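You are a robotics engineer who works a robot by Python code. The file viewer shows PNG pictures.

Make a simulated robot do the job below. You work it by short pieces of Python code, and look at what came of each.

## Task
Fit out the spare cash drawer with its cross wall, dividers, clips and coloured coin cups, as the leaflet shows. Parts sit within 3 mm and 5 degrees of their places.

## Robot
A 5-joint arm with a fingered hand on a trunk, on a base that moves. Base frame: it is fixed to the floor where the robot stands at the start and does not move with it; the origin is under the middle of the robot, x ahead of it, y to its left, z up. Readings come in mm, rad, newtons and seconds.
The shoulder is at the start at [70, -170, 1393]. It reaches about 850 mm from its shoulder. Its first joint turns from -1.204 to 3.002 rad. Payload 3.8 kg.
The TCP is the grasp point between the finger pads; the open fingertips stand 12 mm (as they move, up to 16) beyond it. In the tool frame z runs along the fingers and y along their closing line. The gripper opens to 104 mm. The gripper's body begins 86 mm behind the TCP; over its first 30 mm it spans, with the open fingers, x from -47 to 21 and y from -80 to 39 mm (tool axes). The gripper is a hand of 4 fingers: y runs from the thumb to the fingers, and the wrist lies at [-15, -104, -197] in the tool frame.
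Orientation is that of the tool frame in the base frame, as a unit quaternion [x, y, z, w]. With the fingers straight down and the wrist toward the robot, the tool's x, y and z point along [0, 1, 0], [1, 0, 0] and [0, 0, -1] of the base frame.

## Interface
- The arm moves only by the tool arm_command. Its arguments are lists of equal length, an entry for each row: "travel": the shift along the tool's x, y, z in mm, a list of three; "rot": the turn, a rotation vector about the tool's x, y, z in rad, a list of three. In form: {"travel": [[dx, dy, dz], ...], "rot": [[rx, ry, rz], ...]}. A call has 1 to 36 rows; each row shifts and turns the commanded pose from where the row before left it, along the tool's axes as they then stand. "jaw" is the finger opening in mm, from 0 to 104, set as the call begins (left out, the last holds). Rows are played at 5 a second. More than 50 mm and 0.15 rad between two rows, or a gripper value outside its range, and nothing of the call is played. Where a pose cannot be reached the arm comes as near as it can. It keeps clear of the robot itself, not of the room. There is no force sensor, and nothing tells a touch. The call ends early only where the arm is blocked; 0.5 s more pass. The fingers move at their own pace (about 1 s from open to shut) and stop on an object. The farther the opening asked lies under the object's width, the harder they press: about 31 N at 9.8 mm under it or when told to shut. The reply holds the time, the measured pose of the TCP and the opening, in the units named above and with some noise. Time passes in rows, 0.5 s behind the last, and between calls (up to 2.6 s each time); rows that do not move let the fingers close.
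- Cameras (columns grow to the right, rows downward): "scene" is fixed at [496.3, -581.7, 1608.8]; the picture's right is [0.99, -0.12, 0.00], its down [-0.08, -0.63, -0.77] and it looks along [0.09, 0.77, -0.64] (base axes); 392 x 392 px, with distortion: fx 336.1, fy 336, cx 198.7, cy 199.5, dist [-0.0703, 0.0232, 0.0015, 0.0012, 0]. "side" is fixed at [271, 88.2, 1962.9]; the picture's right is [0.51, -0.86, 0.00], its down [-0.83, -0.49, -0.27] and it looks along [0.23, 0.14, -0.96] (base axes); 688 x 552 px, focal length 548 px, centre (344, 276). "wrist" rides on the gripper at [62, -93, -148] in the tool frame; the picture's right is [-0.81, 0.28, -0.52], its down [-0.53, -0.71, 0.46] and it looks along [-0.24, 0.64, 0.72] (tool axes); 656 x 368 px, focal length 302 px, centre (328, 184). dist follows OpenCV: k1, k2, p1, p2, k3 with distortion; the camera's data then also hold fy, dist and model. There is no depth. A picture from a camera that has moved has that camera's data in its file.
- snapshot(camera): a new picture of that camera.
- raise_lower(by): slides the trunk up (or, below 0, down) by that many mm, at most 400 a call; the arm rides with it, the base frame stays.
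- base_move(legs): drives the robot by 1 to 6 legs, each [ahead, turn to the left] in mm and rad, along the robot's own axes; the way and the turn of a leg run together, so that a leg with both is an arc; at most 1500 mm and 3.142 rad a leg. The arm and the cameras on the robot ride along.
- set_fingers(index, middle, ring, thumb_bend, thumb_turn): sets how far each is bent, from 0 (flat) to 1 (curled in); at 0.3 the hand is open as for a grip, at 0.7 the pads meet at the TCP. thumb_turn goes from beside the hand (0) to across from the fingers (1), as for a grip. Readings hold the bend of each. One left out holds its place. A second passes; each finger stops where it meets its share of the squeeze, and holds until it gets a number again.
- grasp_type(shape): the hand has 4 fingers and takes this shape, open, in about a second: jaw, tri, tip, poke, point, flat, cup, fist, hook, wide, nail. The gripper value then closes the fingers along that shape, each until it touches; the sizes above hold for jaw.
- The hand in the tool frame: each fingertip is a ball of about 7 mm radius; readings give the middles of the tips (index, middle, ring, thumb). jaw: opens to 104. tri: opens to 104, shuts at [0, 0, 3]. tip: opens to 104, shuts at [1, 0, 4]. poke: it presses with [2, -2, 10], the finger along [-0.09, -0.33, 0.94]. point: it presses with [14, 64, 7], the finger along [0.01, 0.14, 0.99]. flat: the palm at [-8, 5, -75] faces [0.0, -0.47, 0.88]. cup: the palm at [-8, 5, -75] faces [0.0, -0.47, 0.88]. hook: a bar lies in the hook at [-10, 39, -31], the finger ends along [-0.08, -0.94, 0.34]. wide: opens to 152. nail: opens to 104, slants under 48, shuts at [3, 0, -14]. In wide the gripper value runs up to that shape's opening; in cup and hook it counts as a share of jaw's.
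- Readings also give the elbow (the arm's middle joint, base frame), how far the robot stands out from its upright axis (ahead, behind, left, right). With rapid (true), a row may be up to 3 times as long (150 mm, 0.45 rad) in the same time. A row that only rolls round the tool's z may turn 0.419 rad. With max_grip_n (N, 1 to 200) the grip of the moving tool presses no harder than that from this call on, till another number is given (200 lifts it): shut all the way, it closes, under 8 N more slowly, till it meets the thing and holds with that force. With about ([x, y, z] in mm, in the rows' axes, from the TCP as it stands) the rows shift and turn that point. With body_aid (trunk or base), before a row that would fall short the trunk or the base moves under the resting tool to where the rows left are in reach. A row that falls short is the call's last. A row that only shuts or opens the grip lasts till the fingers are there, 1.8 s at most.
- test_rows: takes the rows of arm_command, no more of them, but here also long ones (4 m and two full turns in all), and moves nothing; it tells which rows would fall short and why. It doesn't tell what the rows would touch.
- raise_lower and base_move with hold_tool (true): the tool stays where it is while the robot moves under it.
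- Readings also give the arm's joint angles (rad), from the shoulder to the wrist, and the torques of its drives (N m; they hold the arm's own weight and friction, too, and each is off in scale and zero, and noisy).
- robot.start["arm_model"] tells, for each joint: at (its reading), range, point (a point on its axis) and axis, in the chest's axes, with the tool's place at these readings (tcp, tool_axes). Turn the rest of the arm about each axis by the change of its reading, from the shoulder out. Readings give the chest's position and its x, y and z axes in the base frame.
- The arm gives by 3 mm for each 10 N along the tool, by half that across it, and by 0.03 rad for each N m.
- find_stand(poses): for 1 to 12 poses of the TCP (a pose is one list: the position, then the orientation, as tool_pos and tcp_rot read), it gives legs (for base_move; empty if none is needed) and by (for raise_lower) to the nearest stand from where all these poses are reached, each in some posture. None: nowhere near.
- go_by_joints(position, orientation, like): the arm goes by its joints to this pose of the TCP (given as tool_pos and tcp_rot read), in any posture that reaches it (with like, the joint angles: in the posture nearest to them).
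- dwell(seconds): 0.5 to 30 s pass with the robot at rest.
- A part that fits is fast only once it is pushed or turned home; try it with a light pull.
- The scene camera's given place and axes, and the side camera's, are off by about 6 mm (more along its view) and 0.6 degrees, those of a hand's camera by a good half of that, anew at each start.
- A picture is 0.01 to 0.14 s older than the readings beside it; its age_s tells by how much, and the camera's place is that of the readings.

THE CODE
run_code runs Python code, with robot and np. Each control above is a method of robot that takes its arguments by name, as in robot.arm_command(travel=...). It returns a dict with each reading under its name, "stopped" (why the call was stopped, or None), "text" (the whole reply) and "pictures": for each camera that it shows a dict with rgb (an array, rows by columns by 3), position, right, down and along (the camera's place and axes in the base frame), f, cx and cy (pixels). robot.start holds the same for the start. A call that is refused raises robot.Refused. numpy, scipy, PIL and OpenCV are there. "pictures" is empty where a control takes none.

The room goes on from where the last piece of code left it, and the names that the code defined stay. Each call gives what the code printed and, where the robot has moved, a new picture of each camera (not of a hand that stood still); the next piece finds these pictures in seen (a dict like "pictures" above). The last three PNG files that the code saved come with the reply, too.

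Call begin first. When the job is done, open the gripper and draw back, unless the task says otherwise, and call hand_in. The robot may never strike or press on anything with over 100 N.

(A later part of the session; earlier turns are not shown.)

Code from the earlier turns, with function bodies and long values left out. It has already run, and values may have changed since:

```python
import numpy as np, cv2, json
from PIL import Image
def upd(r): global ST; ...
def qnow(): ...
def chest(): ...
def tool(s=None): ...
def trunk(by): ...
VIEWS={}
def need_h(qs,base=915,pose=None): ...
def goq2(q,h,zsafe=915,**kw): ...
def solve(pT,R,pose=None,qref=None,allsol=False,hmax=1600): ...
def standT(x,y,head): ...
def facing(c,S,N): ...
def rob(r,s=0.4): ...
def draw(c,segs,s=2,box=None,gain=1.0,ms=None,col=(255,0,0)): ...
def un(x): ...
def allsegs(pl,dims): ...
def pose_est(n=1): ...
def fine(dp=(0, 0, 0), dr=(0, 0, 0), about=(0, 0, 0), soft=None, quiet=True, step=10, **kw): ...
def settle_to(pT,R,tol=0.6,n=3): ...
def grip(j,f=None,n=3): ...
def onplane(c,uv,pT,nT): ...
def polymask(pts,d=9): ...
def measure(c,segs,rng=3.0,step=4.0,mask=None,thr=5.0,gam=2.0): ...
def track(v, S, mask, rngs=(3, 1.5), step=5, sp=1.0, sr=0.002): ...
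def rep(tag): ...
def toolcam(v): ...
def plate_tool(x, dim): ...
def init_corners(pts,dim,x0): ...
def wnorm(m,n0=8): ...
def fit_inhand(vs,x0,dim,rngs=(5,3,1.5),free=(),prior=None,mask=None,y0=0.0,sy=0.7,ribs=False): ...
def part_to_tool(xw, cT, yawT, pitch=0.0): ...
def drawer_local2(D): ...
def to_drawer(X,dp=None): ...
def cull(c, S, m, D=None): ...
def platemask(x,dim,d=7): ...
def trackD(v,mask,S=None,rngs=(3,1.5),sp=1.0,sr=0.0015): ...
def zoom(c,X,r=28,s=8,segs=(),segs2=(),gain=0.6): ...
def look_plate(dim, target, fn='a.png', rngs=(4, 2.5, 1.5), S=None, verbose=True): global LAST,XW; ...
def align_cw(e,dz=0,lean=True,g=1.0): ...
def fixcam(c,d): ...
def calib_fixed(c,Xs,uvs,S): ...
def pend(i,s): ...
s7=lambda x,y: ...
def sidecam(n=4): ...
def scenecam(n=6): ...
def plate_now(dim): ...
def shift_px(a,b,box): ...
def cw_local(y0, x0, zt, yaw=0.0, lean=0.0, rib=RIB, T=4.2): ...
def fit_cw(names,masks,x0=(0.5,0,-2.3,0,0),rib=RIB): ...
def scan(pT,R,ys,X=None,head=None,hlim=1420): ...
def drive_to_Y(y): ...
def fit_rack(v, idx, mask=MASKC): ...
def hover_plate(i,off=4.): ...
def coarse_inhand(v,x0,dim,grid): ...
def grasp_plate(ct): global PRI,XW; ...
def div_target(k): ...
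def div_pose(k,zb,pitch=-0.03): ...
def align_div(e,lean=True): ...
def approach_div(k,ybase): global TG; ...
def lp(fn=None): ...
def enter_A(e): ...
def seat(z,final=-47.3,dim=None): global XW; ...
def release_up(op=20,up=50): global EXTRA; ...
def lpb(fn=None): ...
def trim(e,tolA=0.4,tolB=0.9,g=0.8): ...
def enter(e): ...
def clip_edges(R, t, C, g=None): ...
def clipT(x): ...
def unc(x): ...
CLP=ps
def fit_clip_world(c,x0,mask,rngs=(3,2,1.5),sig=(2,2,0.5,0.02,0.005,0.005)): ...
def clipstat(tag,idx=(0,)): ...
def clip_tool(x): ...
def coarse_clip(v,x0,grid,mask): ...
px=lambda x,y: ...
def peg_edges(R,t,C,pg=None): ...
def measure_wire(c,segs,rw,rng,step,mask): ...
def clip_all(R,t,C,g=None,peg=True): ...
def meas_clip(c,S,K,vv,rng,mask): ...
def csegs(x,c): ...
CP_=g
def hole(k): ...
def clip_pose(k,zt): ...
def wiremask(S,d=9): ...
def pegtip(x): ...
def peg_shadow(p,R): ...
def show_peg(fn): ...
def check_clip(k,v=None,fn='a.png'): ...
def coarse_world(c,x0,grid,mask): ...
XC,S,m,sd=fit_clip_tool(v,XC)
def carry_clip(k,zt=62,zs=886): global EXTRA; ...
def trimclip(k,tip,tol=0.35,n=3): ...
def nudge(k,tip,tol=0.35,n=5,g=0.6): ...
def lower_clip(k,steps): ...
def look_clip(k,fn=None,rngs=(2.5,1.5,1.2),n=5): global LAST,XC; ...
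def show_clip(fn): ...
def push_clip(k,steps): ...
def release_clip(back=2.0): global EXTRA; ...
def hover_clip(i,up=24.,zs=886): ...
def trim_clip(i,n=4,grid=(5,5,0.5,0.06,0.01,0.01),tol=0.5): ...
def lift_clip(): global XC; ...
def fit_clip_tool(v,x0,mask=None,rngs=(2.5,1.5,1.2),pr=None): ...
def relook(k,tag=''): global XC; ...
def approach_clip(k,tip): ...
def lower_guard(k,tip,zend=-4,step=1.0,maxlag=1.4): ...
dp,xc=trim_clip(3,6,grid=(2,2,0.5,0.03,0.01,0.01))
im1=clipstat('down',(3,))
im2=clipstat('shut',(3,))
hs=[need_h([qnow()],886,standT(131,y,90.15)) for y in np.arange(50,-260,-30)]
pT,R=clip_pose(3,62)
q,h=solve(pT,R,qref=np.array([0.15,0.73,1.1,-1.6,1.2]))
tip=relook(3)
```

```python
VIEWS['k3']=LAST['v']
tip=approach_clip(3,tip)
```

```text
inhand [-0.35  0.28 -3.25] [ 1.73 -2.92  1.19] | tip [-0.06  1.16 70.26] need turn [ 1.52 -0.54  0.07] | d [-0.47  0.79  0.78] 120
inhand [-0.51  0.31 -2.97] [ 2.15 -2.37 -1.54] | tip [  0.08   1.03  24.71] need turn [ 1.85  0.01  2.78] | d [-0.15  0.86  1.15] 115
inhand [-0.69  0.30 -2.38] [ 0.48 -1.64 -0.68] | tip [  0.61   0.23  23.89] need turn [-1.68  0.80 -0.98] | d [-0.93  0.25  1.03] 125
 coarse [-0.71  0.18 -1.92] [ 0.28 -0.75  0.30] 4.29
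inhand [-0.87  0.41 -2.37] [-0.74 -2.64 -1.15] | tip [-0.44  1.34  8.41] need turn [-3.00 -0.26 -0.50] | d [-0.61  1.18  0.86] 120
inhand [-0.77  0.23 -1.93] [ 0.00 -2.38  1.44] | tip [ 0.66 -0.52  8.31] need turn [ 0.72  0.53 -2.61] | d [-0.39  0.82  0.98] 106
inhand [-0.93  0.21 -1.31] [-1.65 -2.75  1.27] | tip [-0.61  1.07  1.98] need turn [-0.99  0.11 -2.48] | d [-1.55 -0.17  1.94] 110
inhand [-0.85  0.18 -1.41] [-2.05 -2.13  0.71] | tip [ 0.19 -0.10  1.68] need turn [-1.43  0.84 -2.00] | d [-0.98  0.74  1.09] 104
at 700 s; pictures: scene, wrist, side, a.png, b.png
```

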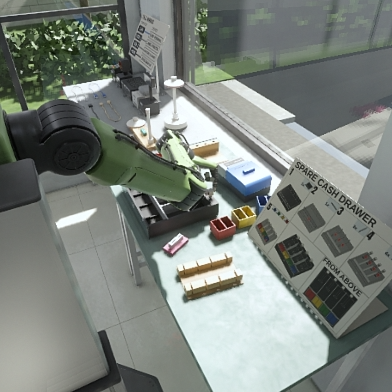

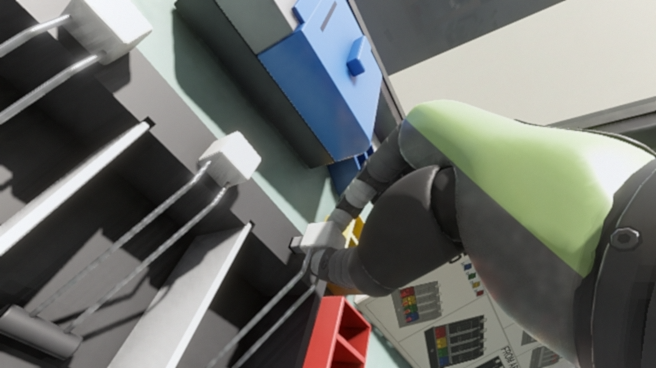

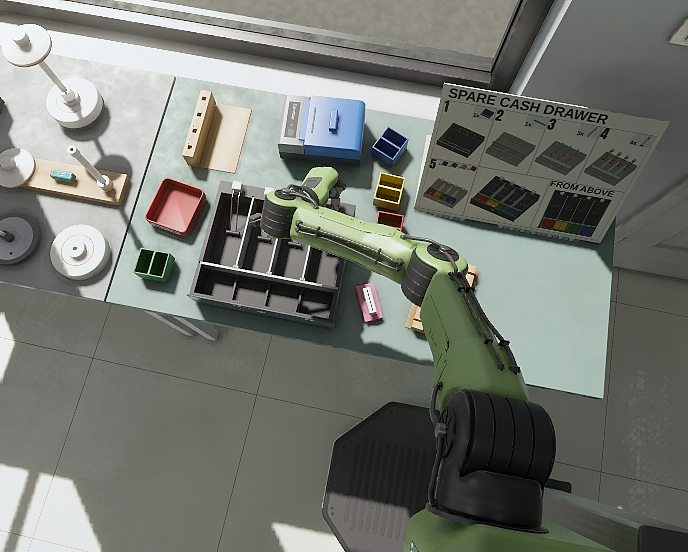

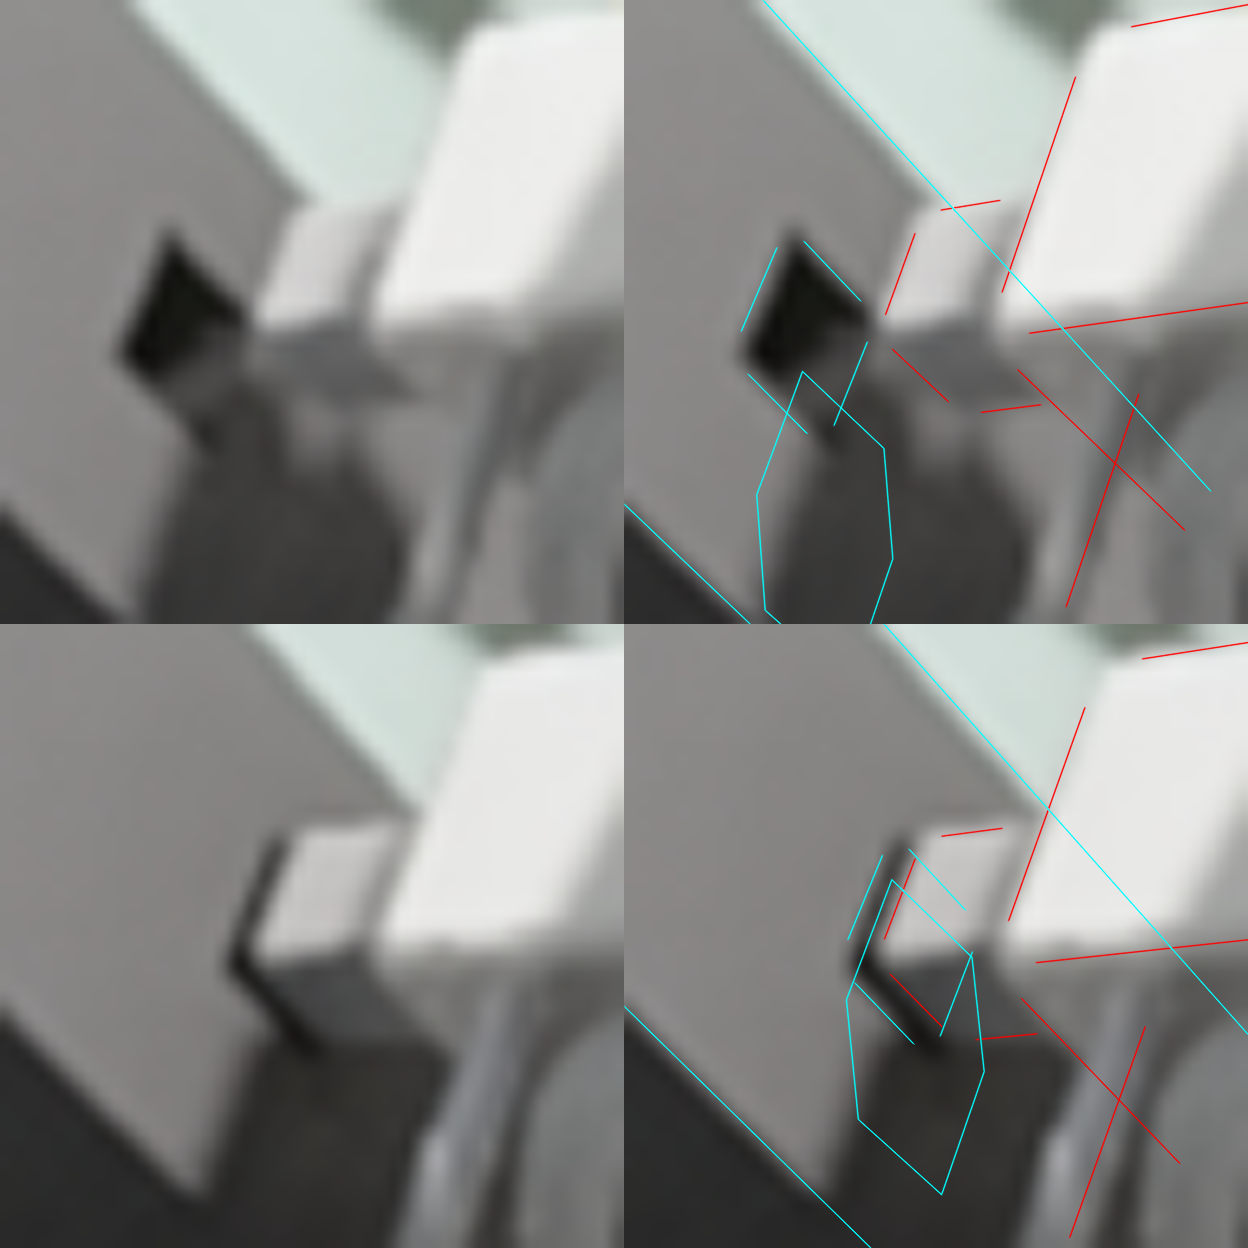

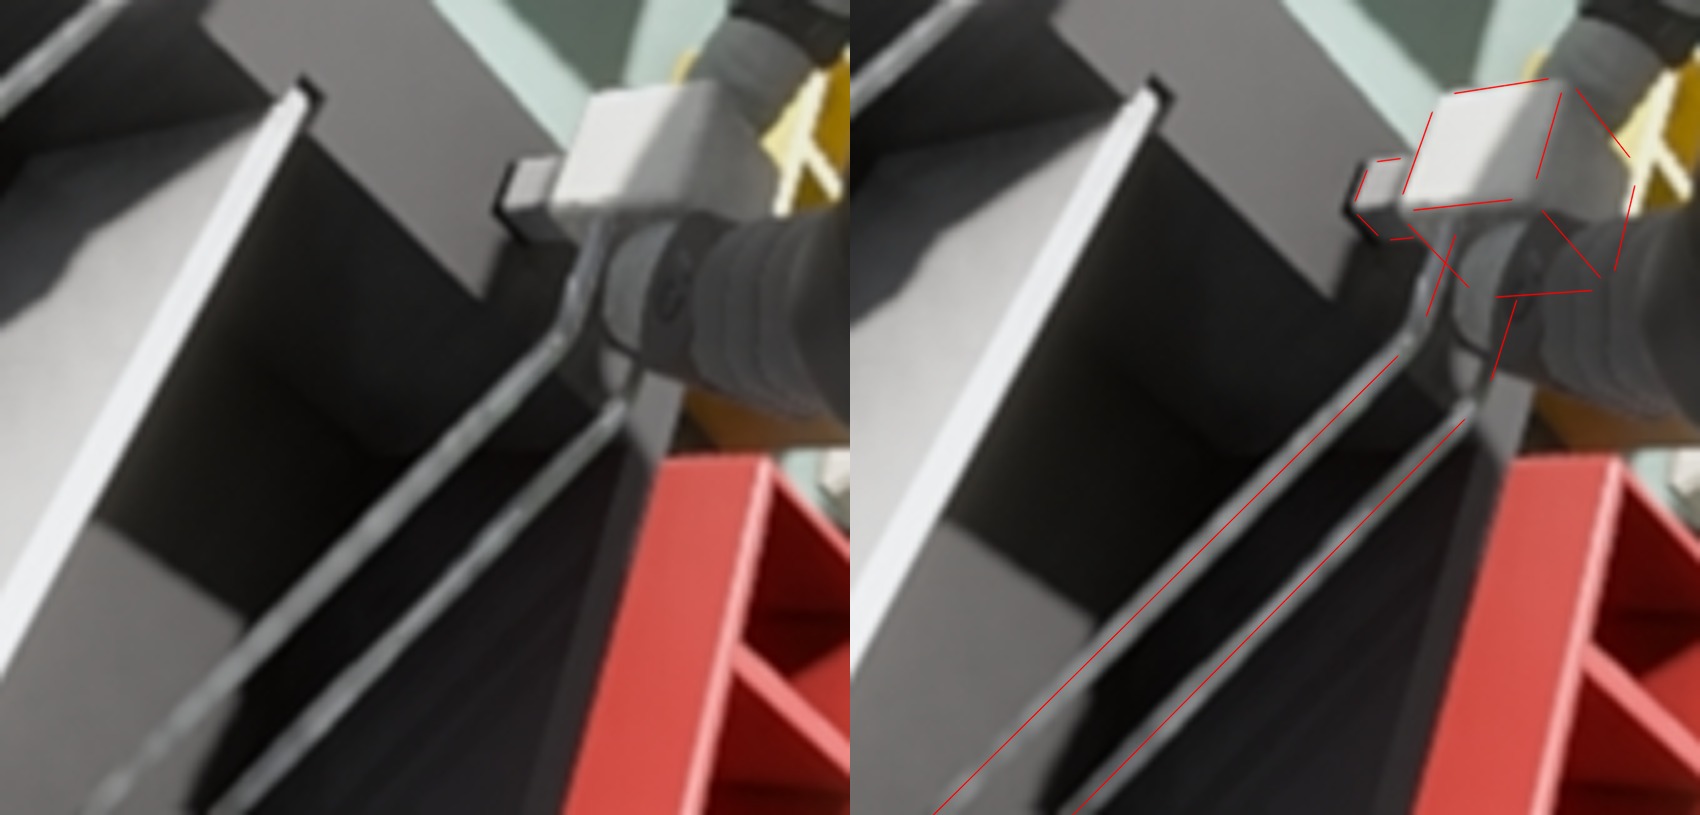

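```python
tip=lower_guard(3,tip,maxlag=1.7)
```

```text
inhand [-1.14  0.20 -1.47] [-2.65 -2.41  1.10] | tip [ 0.12  0.02  1.49] need turn [-2.04  0.53 -2.38] | d [-0.98  0.69  1.03] 100
    lag 0.8 [-1.30 -0.40 32.22] [7.51, 11.25, 0.21, 2.43, -0.11]
inhand [-1.30  0.18 -1.67] [-2.18 -2.03  1.60] | tip [ 0.02  0.14  1.29] need turn [-1.59  0.77 -2.82] | d [-0.76  0.69  1.20] 102
    lag 1.6 [-1.52  0.02 31.78] [6.85, 10.71, 0.22, 2.64, -0.14]
inhand [-1.69  0.21 -1.93] [-3.33 -2.01  2.49] | tip [-0.14  0.54  1.51] need turn [-2.65  1.00 -3.80] | d [-0.95  0.21  1.78] 104
    lag 2.8 [-1.78  0.05 31.56] [6.06, 10.47, 0.35, 1.79, -0.11]
BLOCKED
at 702 s; pictures: scene, wrist, side, a.png
```

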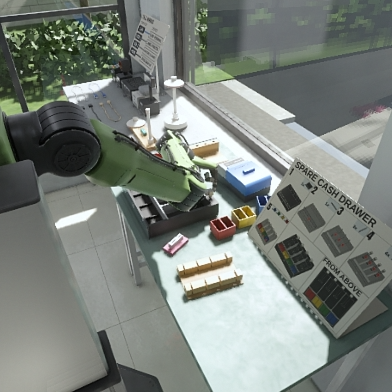

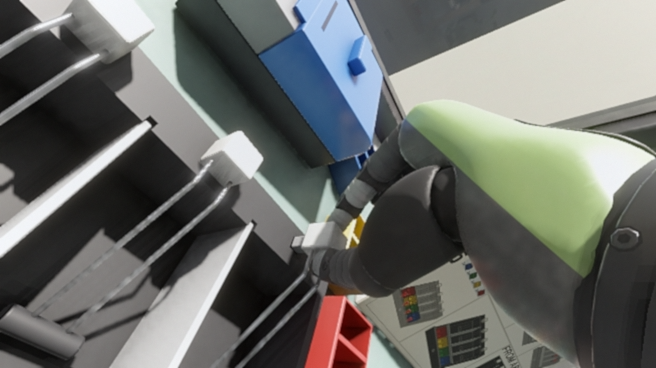

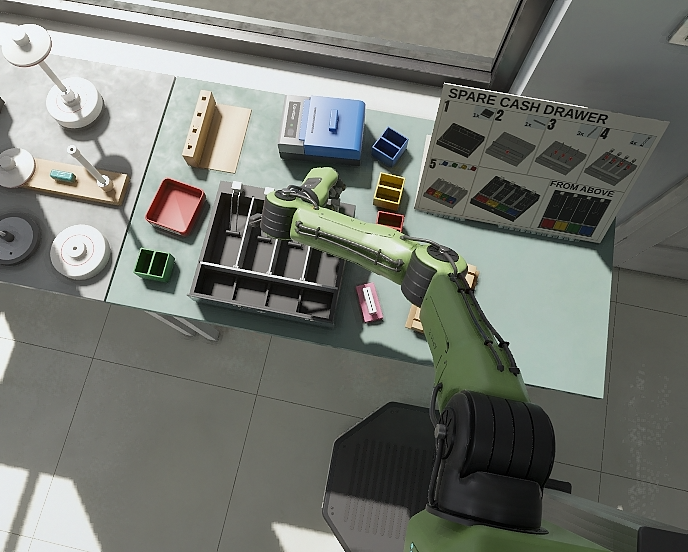

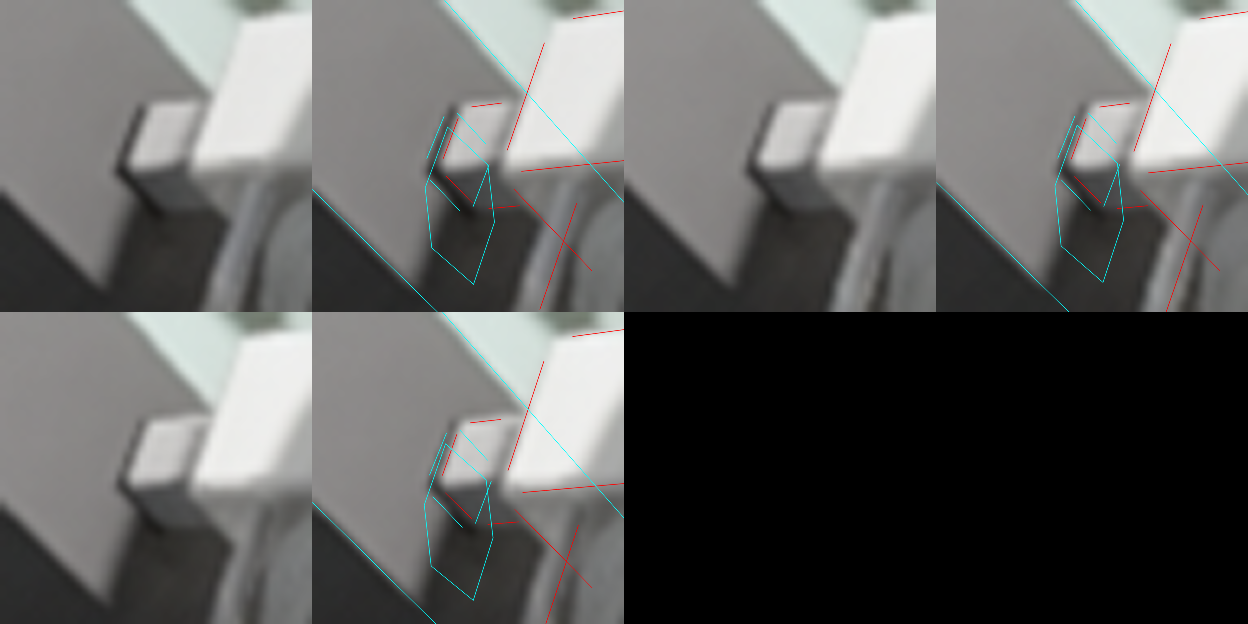

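```python
ZB=1.75
trunk(6.5); tip=relook(3)
if np.abs(LAST['dr']).max()>0.03: tip=trimclip(3,tip,0.8,1)
tip=nudge(3,tip,0.3,6,0.55); show_peg('a.png'); show_clip('b.png')
```

```text
coarse [-0.92  0.42 -0.88] [-1.70 -2.15  0.88] 4.39
inhand [-0.87  0.12 -1.33] [-1.39 -1.86  0.95] | tip [ 1.62 -2.68  3.02] need turn [-0.71  1.09 -2.15] | d [-0.67  0.74  1.26] 107
inhand [-0.83  0.09 -1.26] [-1.52 -1.78  0.70] | tip [ 0.64 -0.23  3.30] need turn [ 0.05 -0.08  0.26] | d [-0.33 -0.08  1.35] 108
inhand [-0.70  0.11 -1.34] [-1.76 -0.65 -3.19] | tip [ 0.86  0.44  2.81] need turn [-0.25  1.07  4.13] | d [-0.50 -0.01  1.28] 107
inhand [-0.65  0.10 -1.33] [-1.65 -0.50 -2.99] | tip [-0.06 -0.19  2.58] need turn [-0.13  1.28  3.96] | d [ 0.00  0.59  0.70] 106
at 706 s; pictures: scene, wrist, side, a.png, b.png
```

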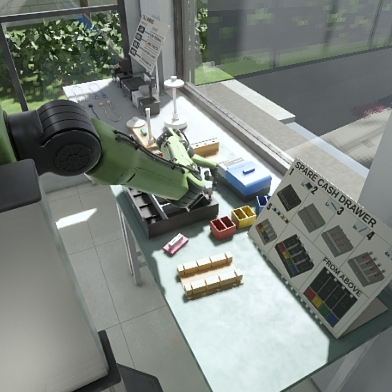

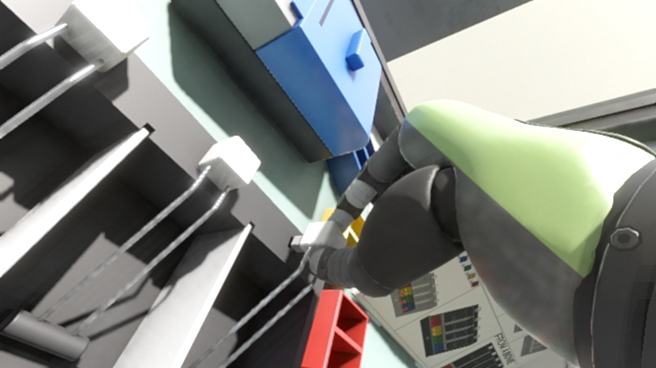

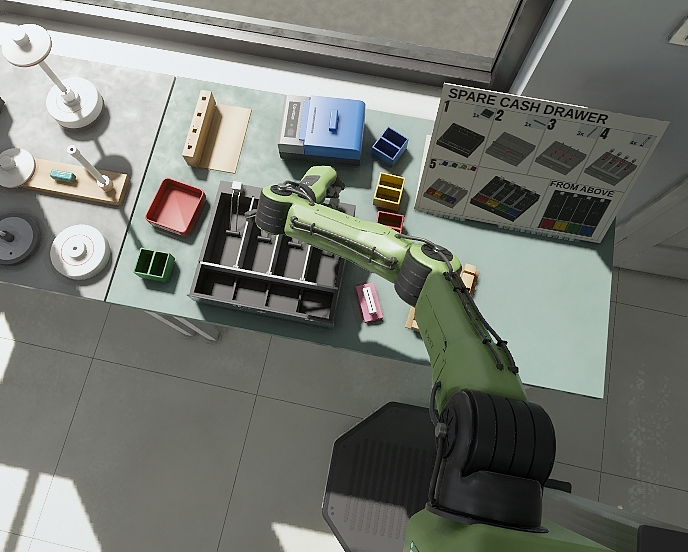

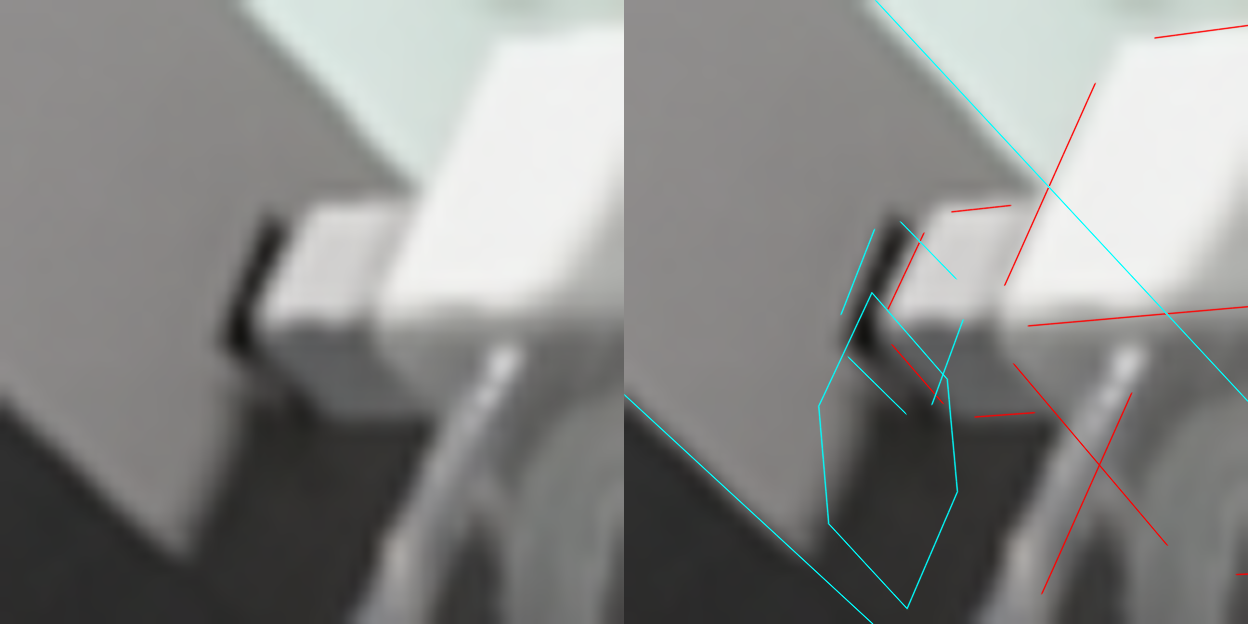

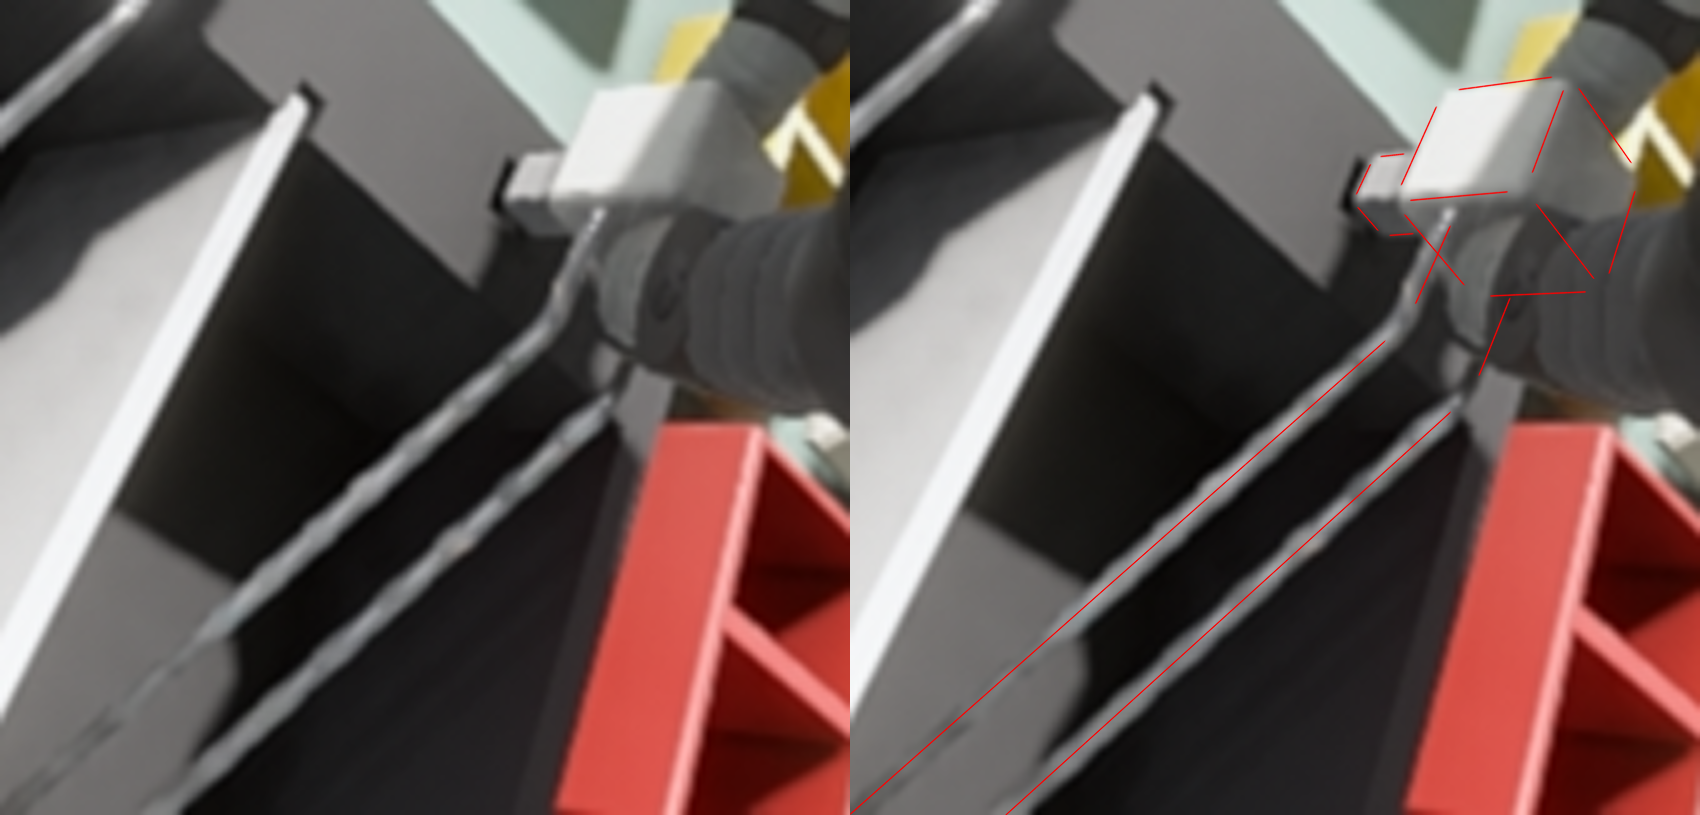

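```python
tip=relook(3); dr=LAST['dr']
if abs(dr[2])>0.035:
    fine((-tip[0],-tip[1],0),(0,dr[1]*0.5,dr[2]*0.65),about=pegtip(XC)); tip=relook(3)
tip=nudge(3,tip,0.35,5,0.55); show_clip('b.png')
tip=lower_guard(3,tip,maxlag=1.7)
```

```text
coarse [-1.19  0.75 -1.56] [-2.71 -1.02 -3.09] 4.10
inhand [-0.60  0.09 -1.30] [-1.46 -0.37 -2.92] | tip [-0.00 -0.28  2.53] need turn [ 0.07  1.41  3.90] | d [ 0.00  0.59  0.69] 106
 coarse [-1.02  0.46 -2.14] [ 0.87  0.04  0.75] 4.43
inhand [-1.29  0.10 -1.69] [-1.76 -1.94 -0.19] | tip [-0.51  0.51  3.38] need turn [-0.14 -0.77 -1.38] | d [-0.06  0.27  0.59] 108
inhand [-1.28  0.08 -1.61] [-1.63 -1.73 -0.05] | tip [-0.62 -0.26  2.89] need turn [-0.04 -0.57 -1.50] | d [-0.85  0.58  0.77] 105
inhand [-1.28  0.10 -1.71] [-1.81 -1.91 -0.13] | tip [-0.17  0.20  3.37] need turn [-0.22 -0.75 -1.43] | d [-0.85  0.44  0.53] 107
inhand [-1.27  0.17 -1.51] [-1.80 -1.92 -0.04] | tip [ 0.01  0.33  1.69] need turn [-0.27 -0.78 -1.59] | d [-0.67  0.27  0.77] 98
    lag 0.0 [-1.77  2.26 33.70] [8.13, 12.08, 0.19, 3.09, -0.1]
inhand [-1.21  0.09 -0.43] [-0.79 -1.81  1.65] | tip [ 0.31 -0.61  0.44] need turn [ 0.74 -0.70 -3.26] | d [-0.69  0.27  0.79] 102
    lag 0.0 [-1.49  2.30 33.45] [8.0, 12.24, 0.05, 3.61, -0.12]
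inhand [-1.26  0.06 -0.18] [-1.12 -1.82  2.13] | tip [ 0.38 -0.52 -1.07] need turn [ 0.36 -0.80 -3.78] | d [-0.62 -0.04  0.66] 100
    lag 0.0 [-1.32  2.33 32.14] [8.2, 12.28, 0.29, 3.4, -0.1]
inhand [-1.34 -0.04 -0.44] [-1.46 -0.33  1.80] | tip [ 0.32 -0.51 -1.03] need turn [-0.12  0.76 -3.47] | d [-0.84  0.52  1.38] 100
    lag 1.0 [-2.16  1.99 31.91] [7.35, 10.64, 0.37, 2.78, -0.09]
inhand [-1.55  0.02 -0.68] [-2.56 -0.70  1.40] | tip [ 0.31 -0.34 -1.03] need turn [-1.21  0.37 -3.06] | d [-0.80  0.48  1.35] 102
    lag 2.0 [-1.98  1.63 31.58] [8.0, 10.79, 0.2, 2.89, -0.14]
BLOCKED
at 713 s; pictures: scene, wrist, side, b.png, a.png
```

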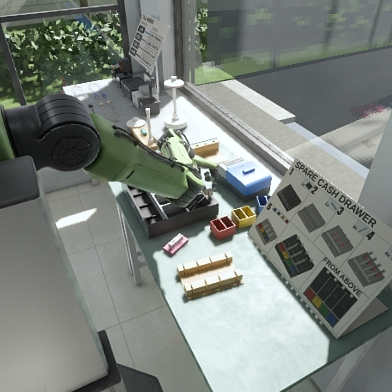

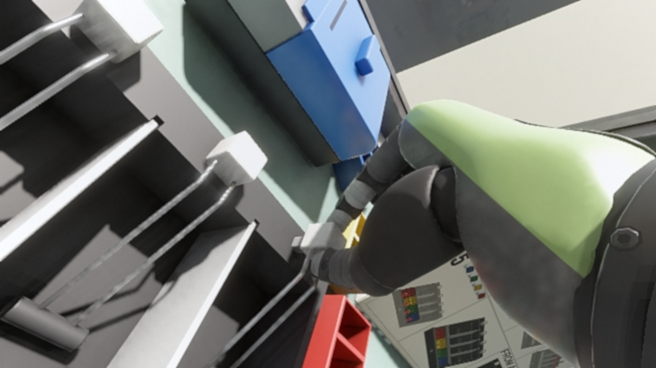

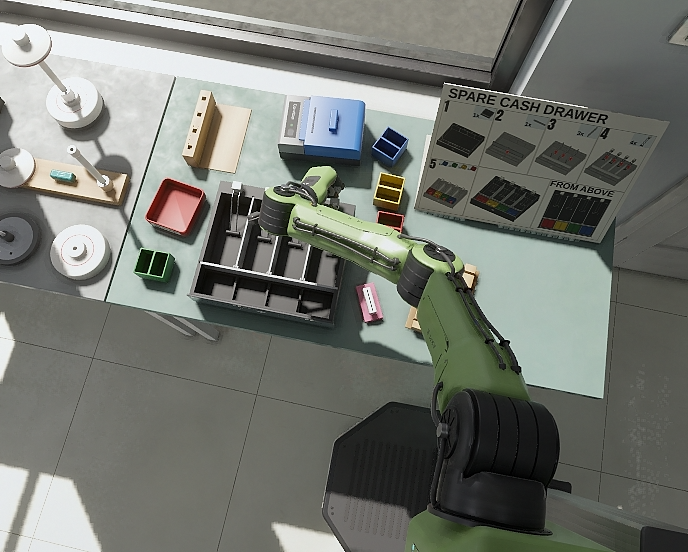

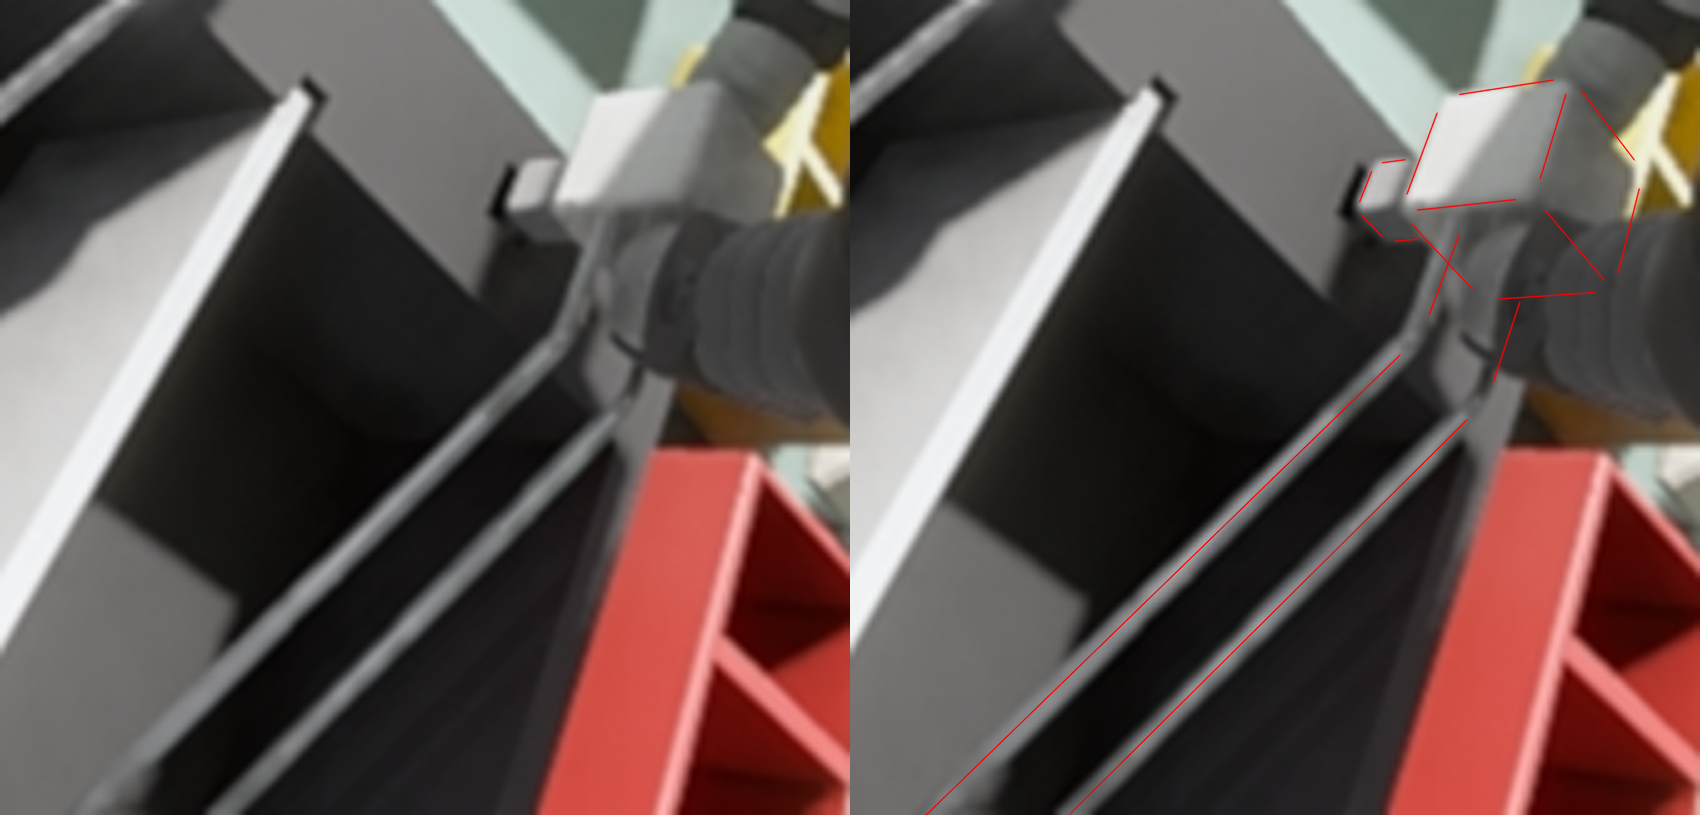

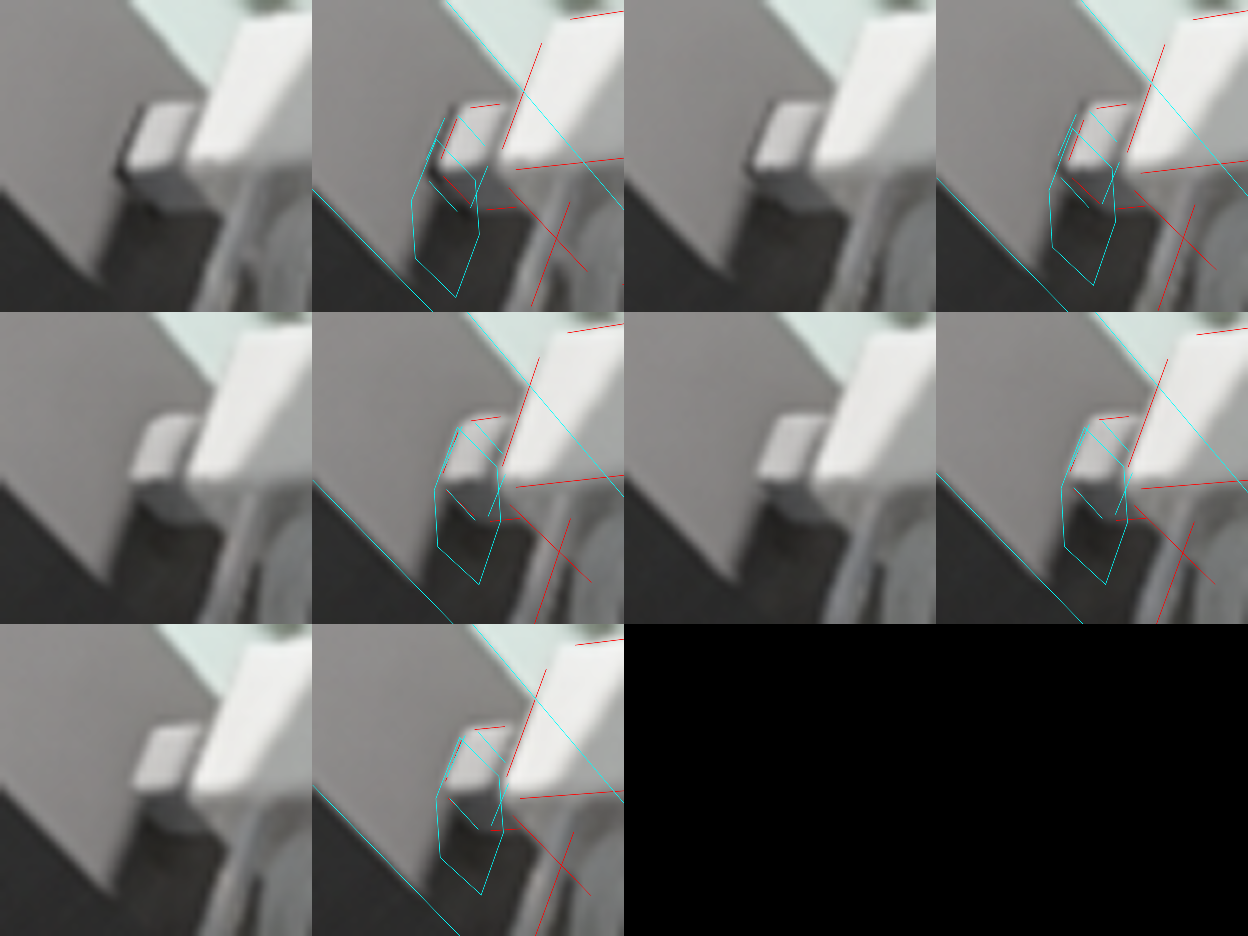

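```python
ZB=0.8
trunk(3.8); tip=relook(3); dr=LAST['dr']; print(to_drawer(LAST['p'])-hole(3))
if abs(dr[2])>0.025:
    fine((-0.6*tip[0],-0.6*tip[1],0),(0,0,dr[2]*0.7),about=pegtip(XC)); tip=relook(3)
tip=nudge(3,tip,0.3,5,0.5); print(to_drawer(LAST['p'])-hole(3)); show_peg('b.png');
```

```text
coarse [-1.89  1.27  1.74] [ 0.20 -2.38  0.54] 4.50
inhand [-1.13  0.03  0.05] [-0.81 -1.31  2.07] | tip [-0.58 -0.36  1.29] need turn [ 0.72 -0.12 -3.68] | d [-0.29  0.55  1.20] 101
[-1.91  1.78 33.82]
 coarse [-1.35  1.17  0.97] [-0.28 -0.04  0.99] 4.32
inhand [-0.83  0.03 -0.25] [-1.43 -1.22  0.14] | tip [-0.20  0.94  1.38] need turn [ 0.08 -0.15  0.55] | d [-0.33  0.58  0.89] 107
inhand [-0.84  0.02 -0.27] [-1.46 -1.20  0.16] | tip [ 0.55  0.55  1.25] need turn [ 0.11 -0.12  0.57] | d [-0.64  0.16  0.59] 106
inhand [-0.82 -0.04 -0.43] [-1.34 -1.16  0.06] | tip [-0.19 -0.12  1.72] need turn [ 0.30  0.00  0.70] | d [-0.10  0.06  1.19] 106
[-1.44  1.37 33.95]
at 717 s; pictures: scene, wrist, side, b.png
```

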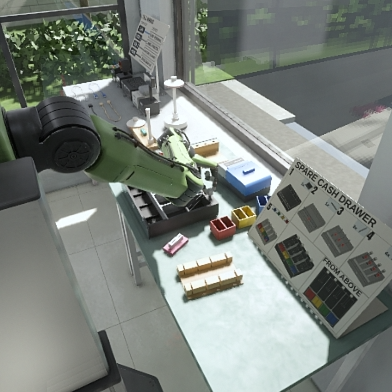

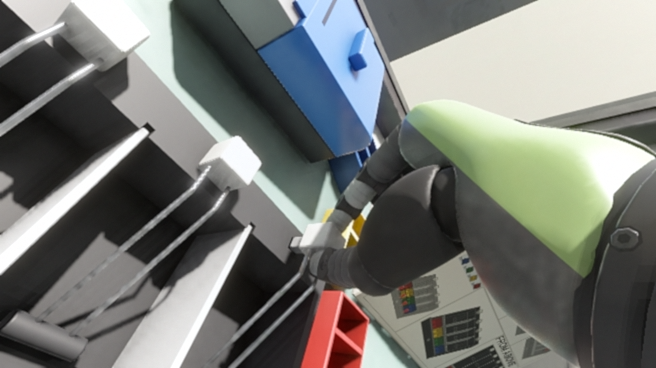

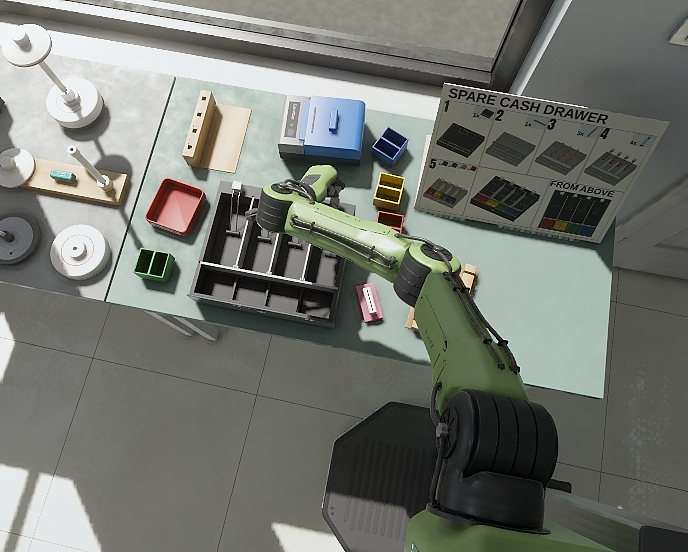

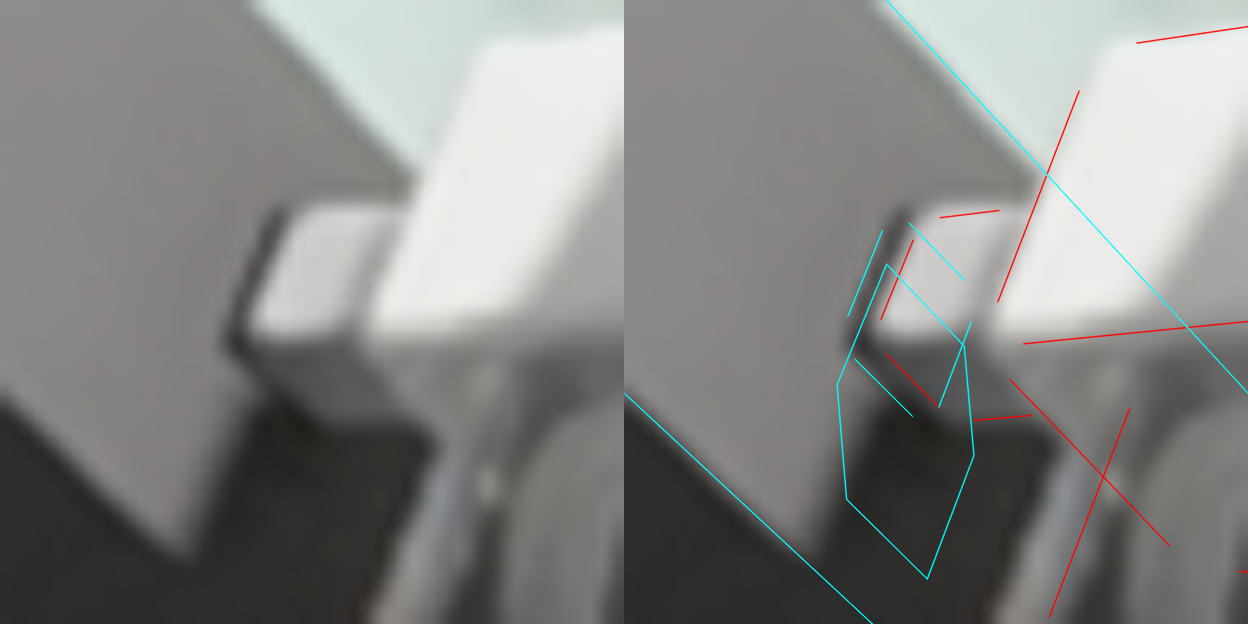

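```python
tip=lower_guard(3,tip,maxlag=1.7)
```

```text
inhand [-0.83  0.02 -0.26] [-1.38 -1.15  0.17] | tip [ 0.27 -0.04  0.15] need turn [ 0.19 -0.08  0.55] | d [-0.60 -0.11  0.74] 106
    lag 0.0 [-0.99  1.46 32.53] [8.05, 12.03, 0.32, 3.48, -0.05]
inhand [-0.84  0.01 -0.23] [-0.98 -0.75  0.62] | tip [ 0.45 -0.39 -0.99] need turn [ 0.58  0.27  0.13] | d [ 0.65  0.27  0.69] 105
    lag 0.0 [-1.00  1.35 31.40] [8.38, 12.26, 0.25, 3.39, -0.12]
inhand [-0.81 -0.01 -0.23] [-0.61 -0.60  0.71] | tip [ 0.53 -0.48 -1.05] need turn [ 0.93  0.41  0.05] | d [ 0.64  0.30  0.62] 106
    lag 0.9 [-0.98  1.43 31.36] [8.14, 12.38, 0.57, 3.27, -0.09]
inhand [-1.04 -0.08 -0.43] [ 0.49 -0.09  2.47] | tip [ 0.73 -1.20 -2.58] need turn [ 2.05  0.79 -1.70] | d [-0.43 -0.09  0.72] 104
    lag 0.4 [-0.93  1.43 29.52] [7.8, 12.51, 0.26, 3.13, -0.07]
inhand [-1.13  0.03 -0.31] [-1.06 -1.51  1.90] | tip [ 0.19 -0.39 -3.77] need turn [ 0.52 -0.47 -1.14] | d [-0.41  0.50  0.45] 105
    lag 0.2 [-0.87  1.54 28.43] [8.22, 12.71, 0.23, 3.08, -0.11]
inhand [-1.03 -0.04 -0.43] [-0.18 -0.39  1.99] | tip [ 0.24 -0.69 -4.66] need turn [ 1.40  0.63 -1.29] | d [ 0.05  0.84  1.59] 106
    lag 0.3 [-1.37  1.58 27.46] [8.37, 12.12, -0.08, 3.3, -0.11]
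at 721 s; pictures: scene, wrist, side, a.png
```

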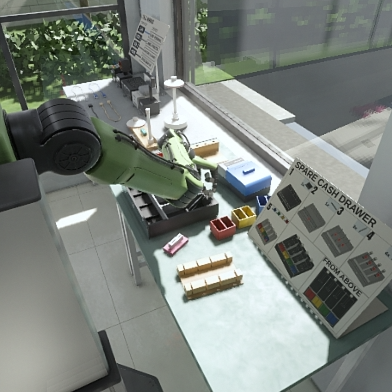

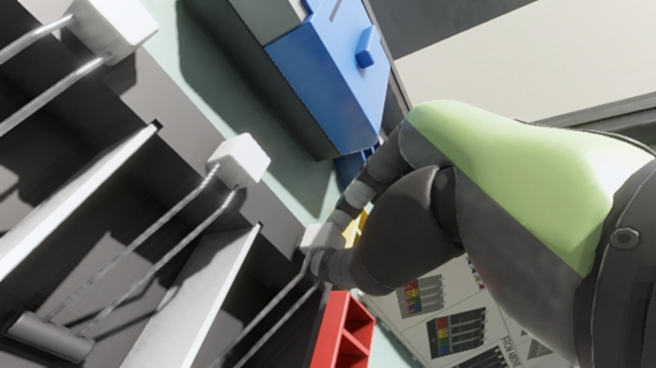

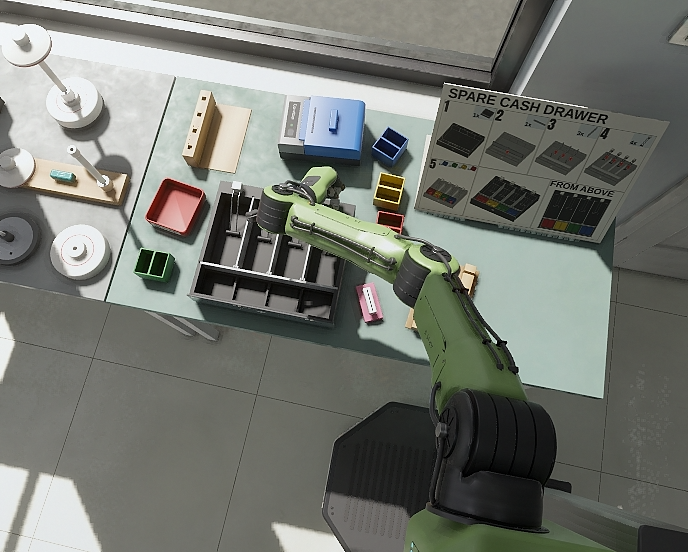

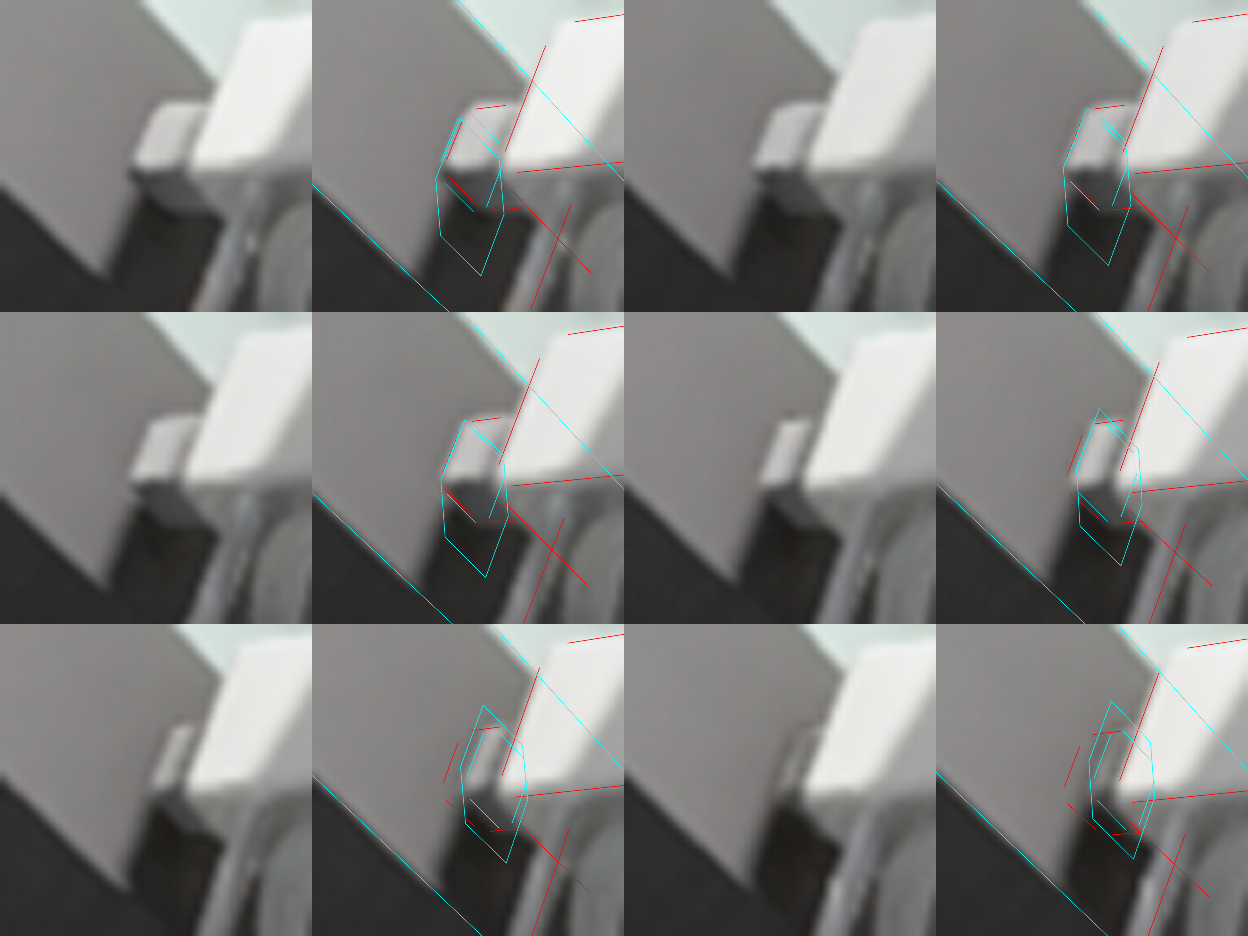

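```python
push_clip(3,(2,2,2,1.3,1.3,1.3))
```

```text
tcp [-1.26  1.24 25.43] cube [-0.91  0.25 26.05] [ 1.26 -0.57  0.33] [0.8, 14.6, 4.0] [-1.1, -14.3, 2.8] [8.42, 11.88, -0.03, 3.26, -0.08]
tcp [-0.76  1.57 23.94] cube [  0.00   0.31  24.04] [-1.09 -2.52 -0.69] [0.8, 14.6, 4.0] [1.4, -15.8, 2.4] [8.51, 12.91, 0.14, 3.54, -0.09]
tcp [-1.44  1.82 22.25] cube [-1.06  1.05 22.68] [-0.32  0.05  1.53] [0.8, 14.6, 4.0] [1.4, -15.8, 2.4] [7.94, 11.52, 0.15, 3.37, -0.11]
tcp [-1.04  1.58 20.58] cube [-0.99  1.22 21.26] [ 0.69  1.37  2.14] [0.8, 14.6, 4.0] [1.4, -15.8, 2.4] [7.53, 12.26, -0.07, 3.71, -0.13]
tcp [-0.99  1.46 20.13] cube [-0.34  0.18 20.50] [ 0.27 -0.46  0.19] [0.8, 14.6, 4.0] [1.4, -15.8, 2.4] [8.28, 11.44, 0.26, 2.94, -0.11]
tcp [-1.23  1.69 19.80] cube [-0.60  0.42 21.01] [ 0.29 -1.05 -0.71] [0.8, 14.6, 4.0] [0.2, -14.0, 3.5] [7.56, 9.59, 0.36, 2.48, -0.13]
at 724 s; pictures: scene, wrist, side, a.png
```

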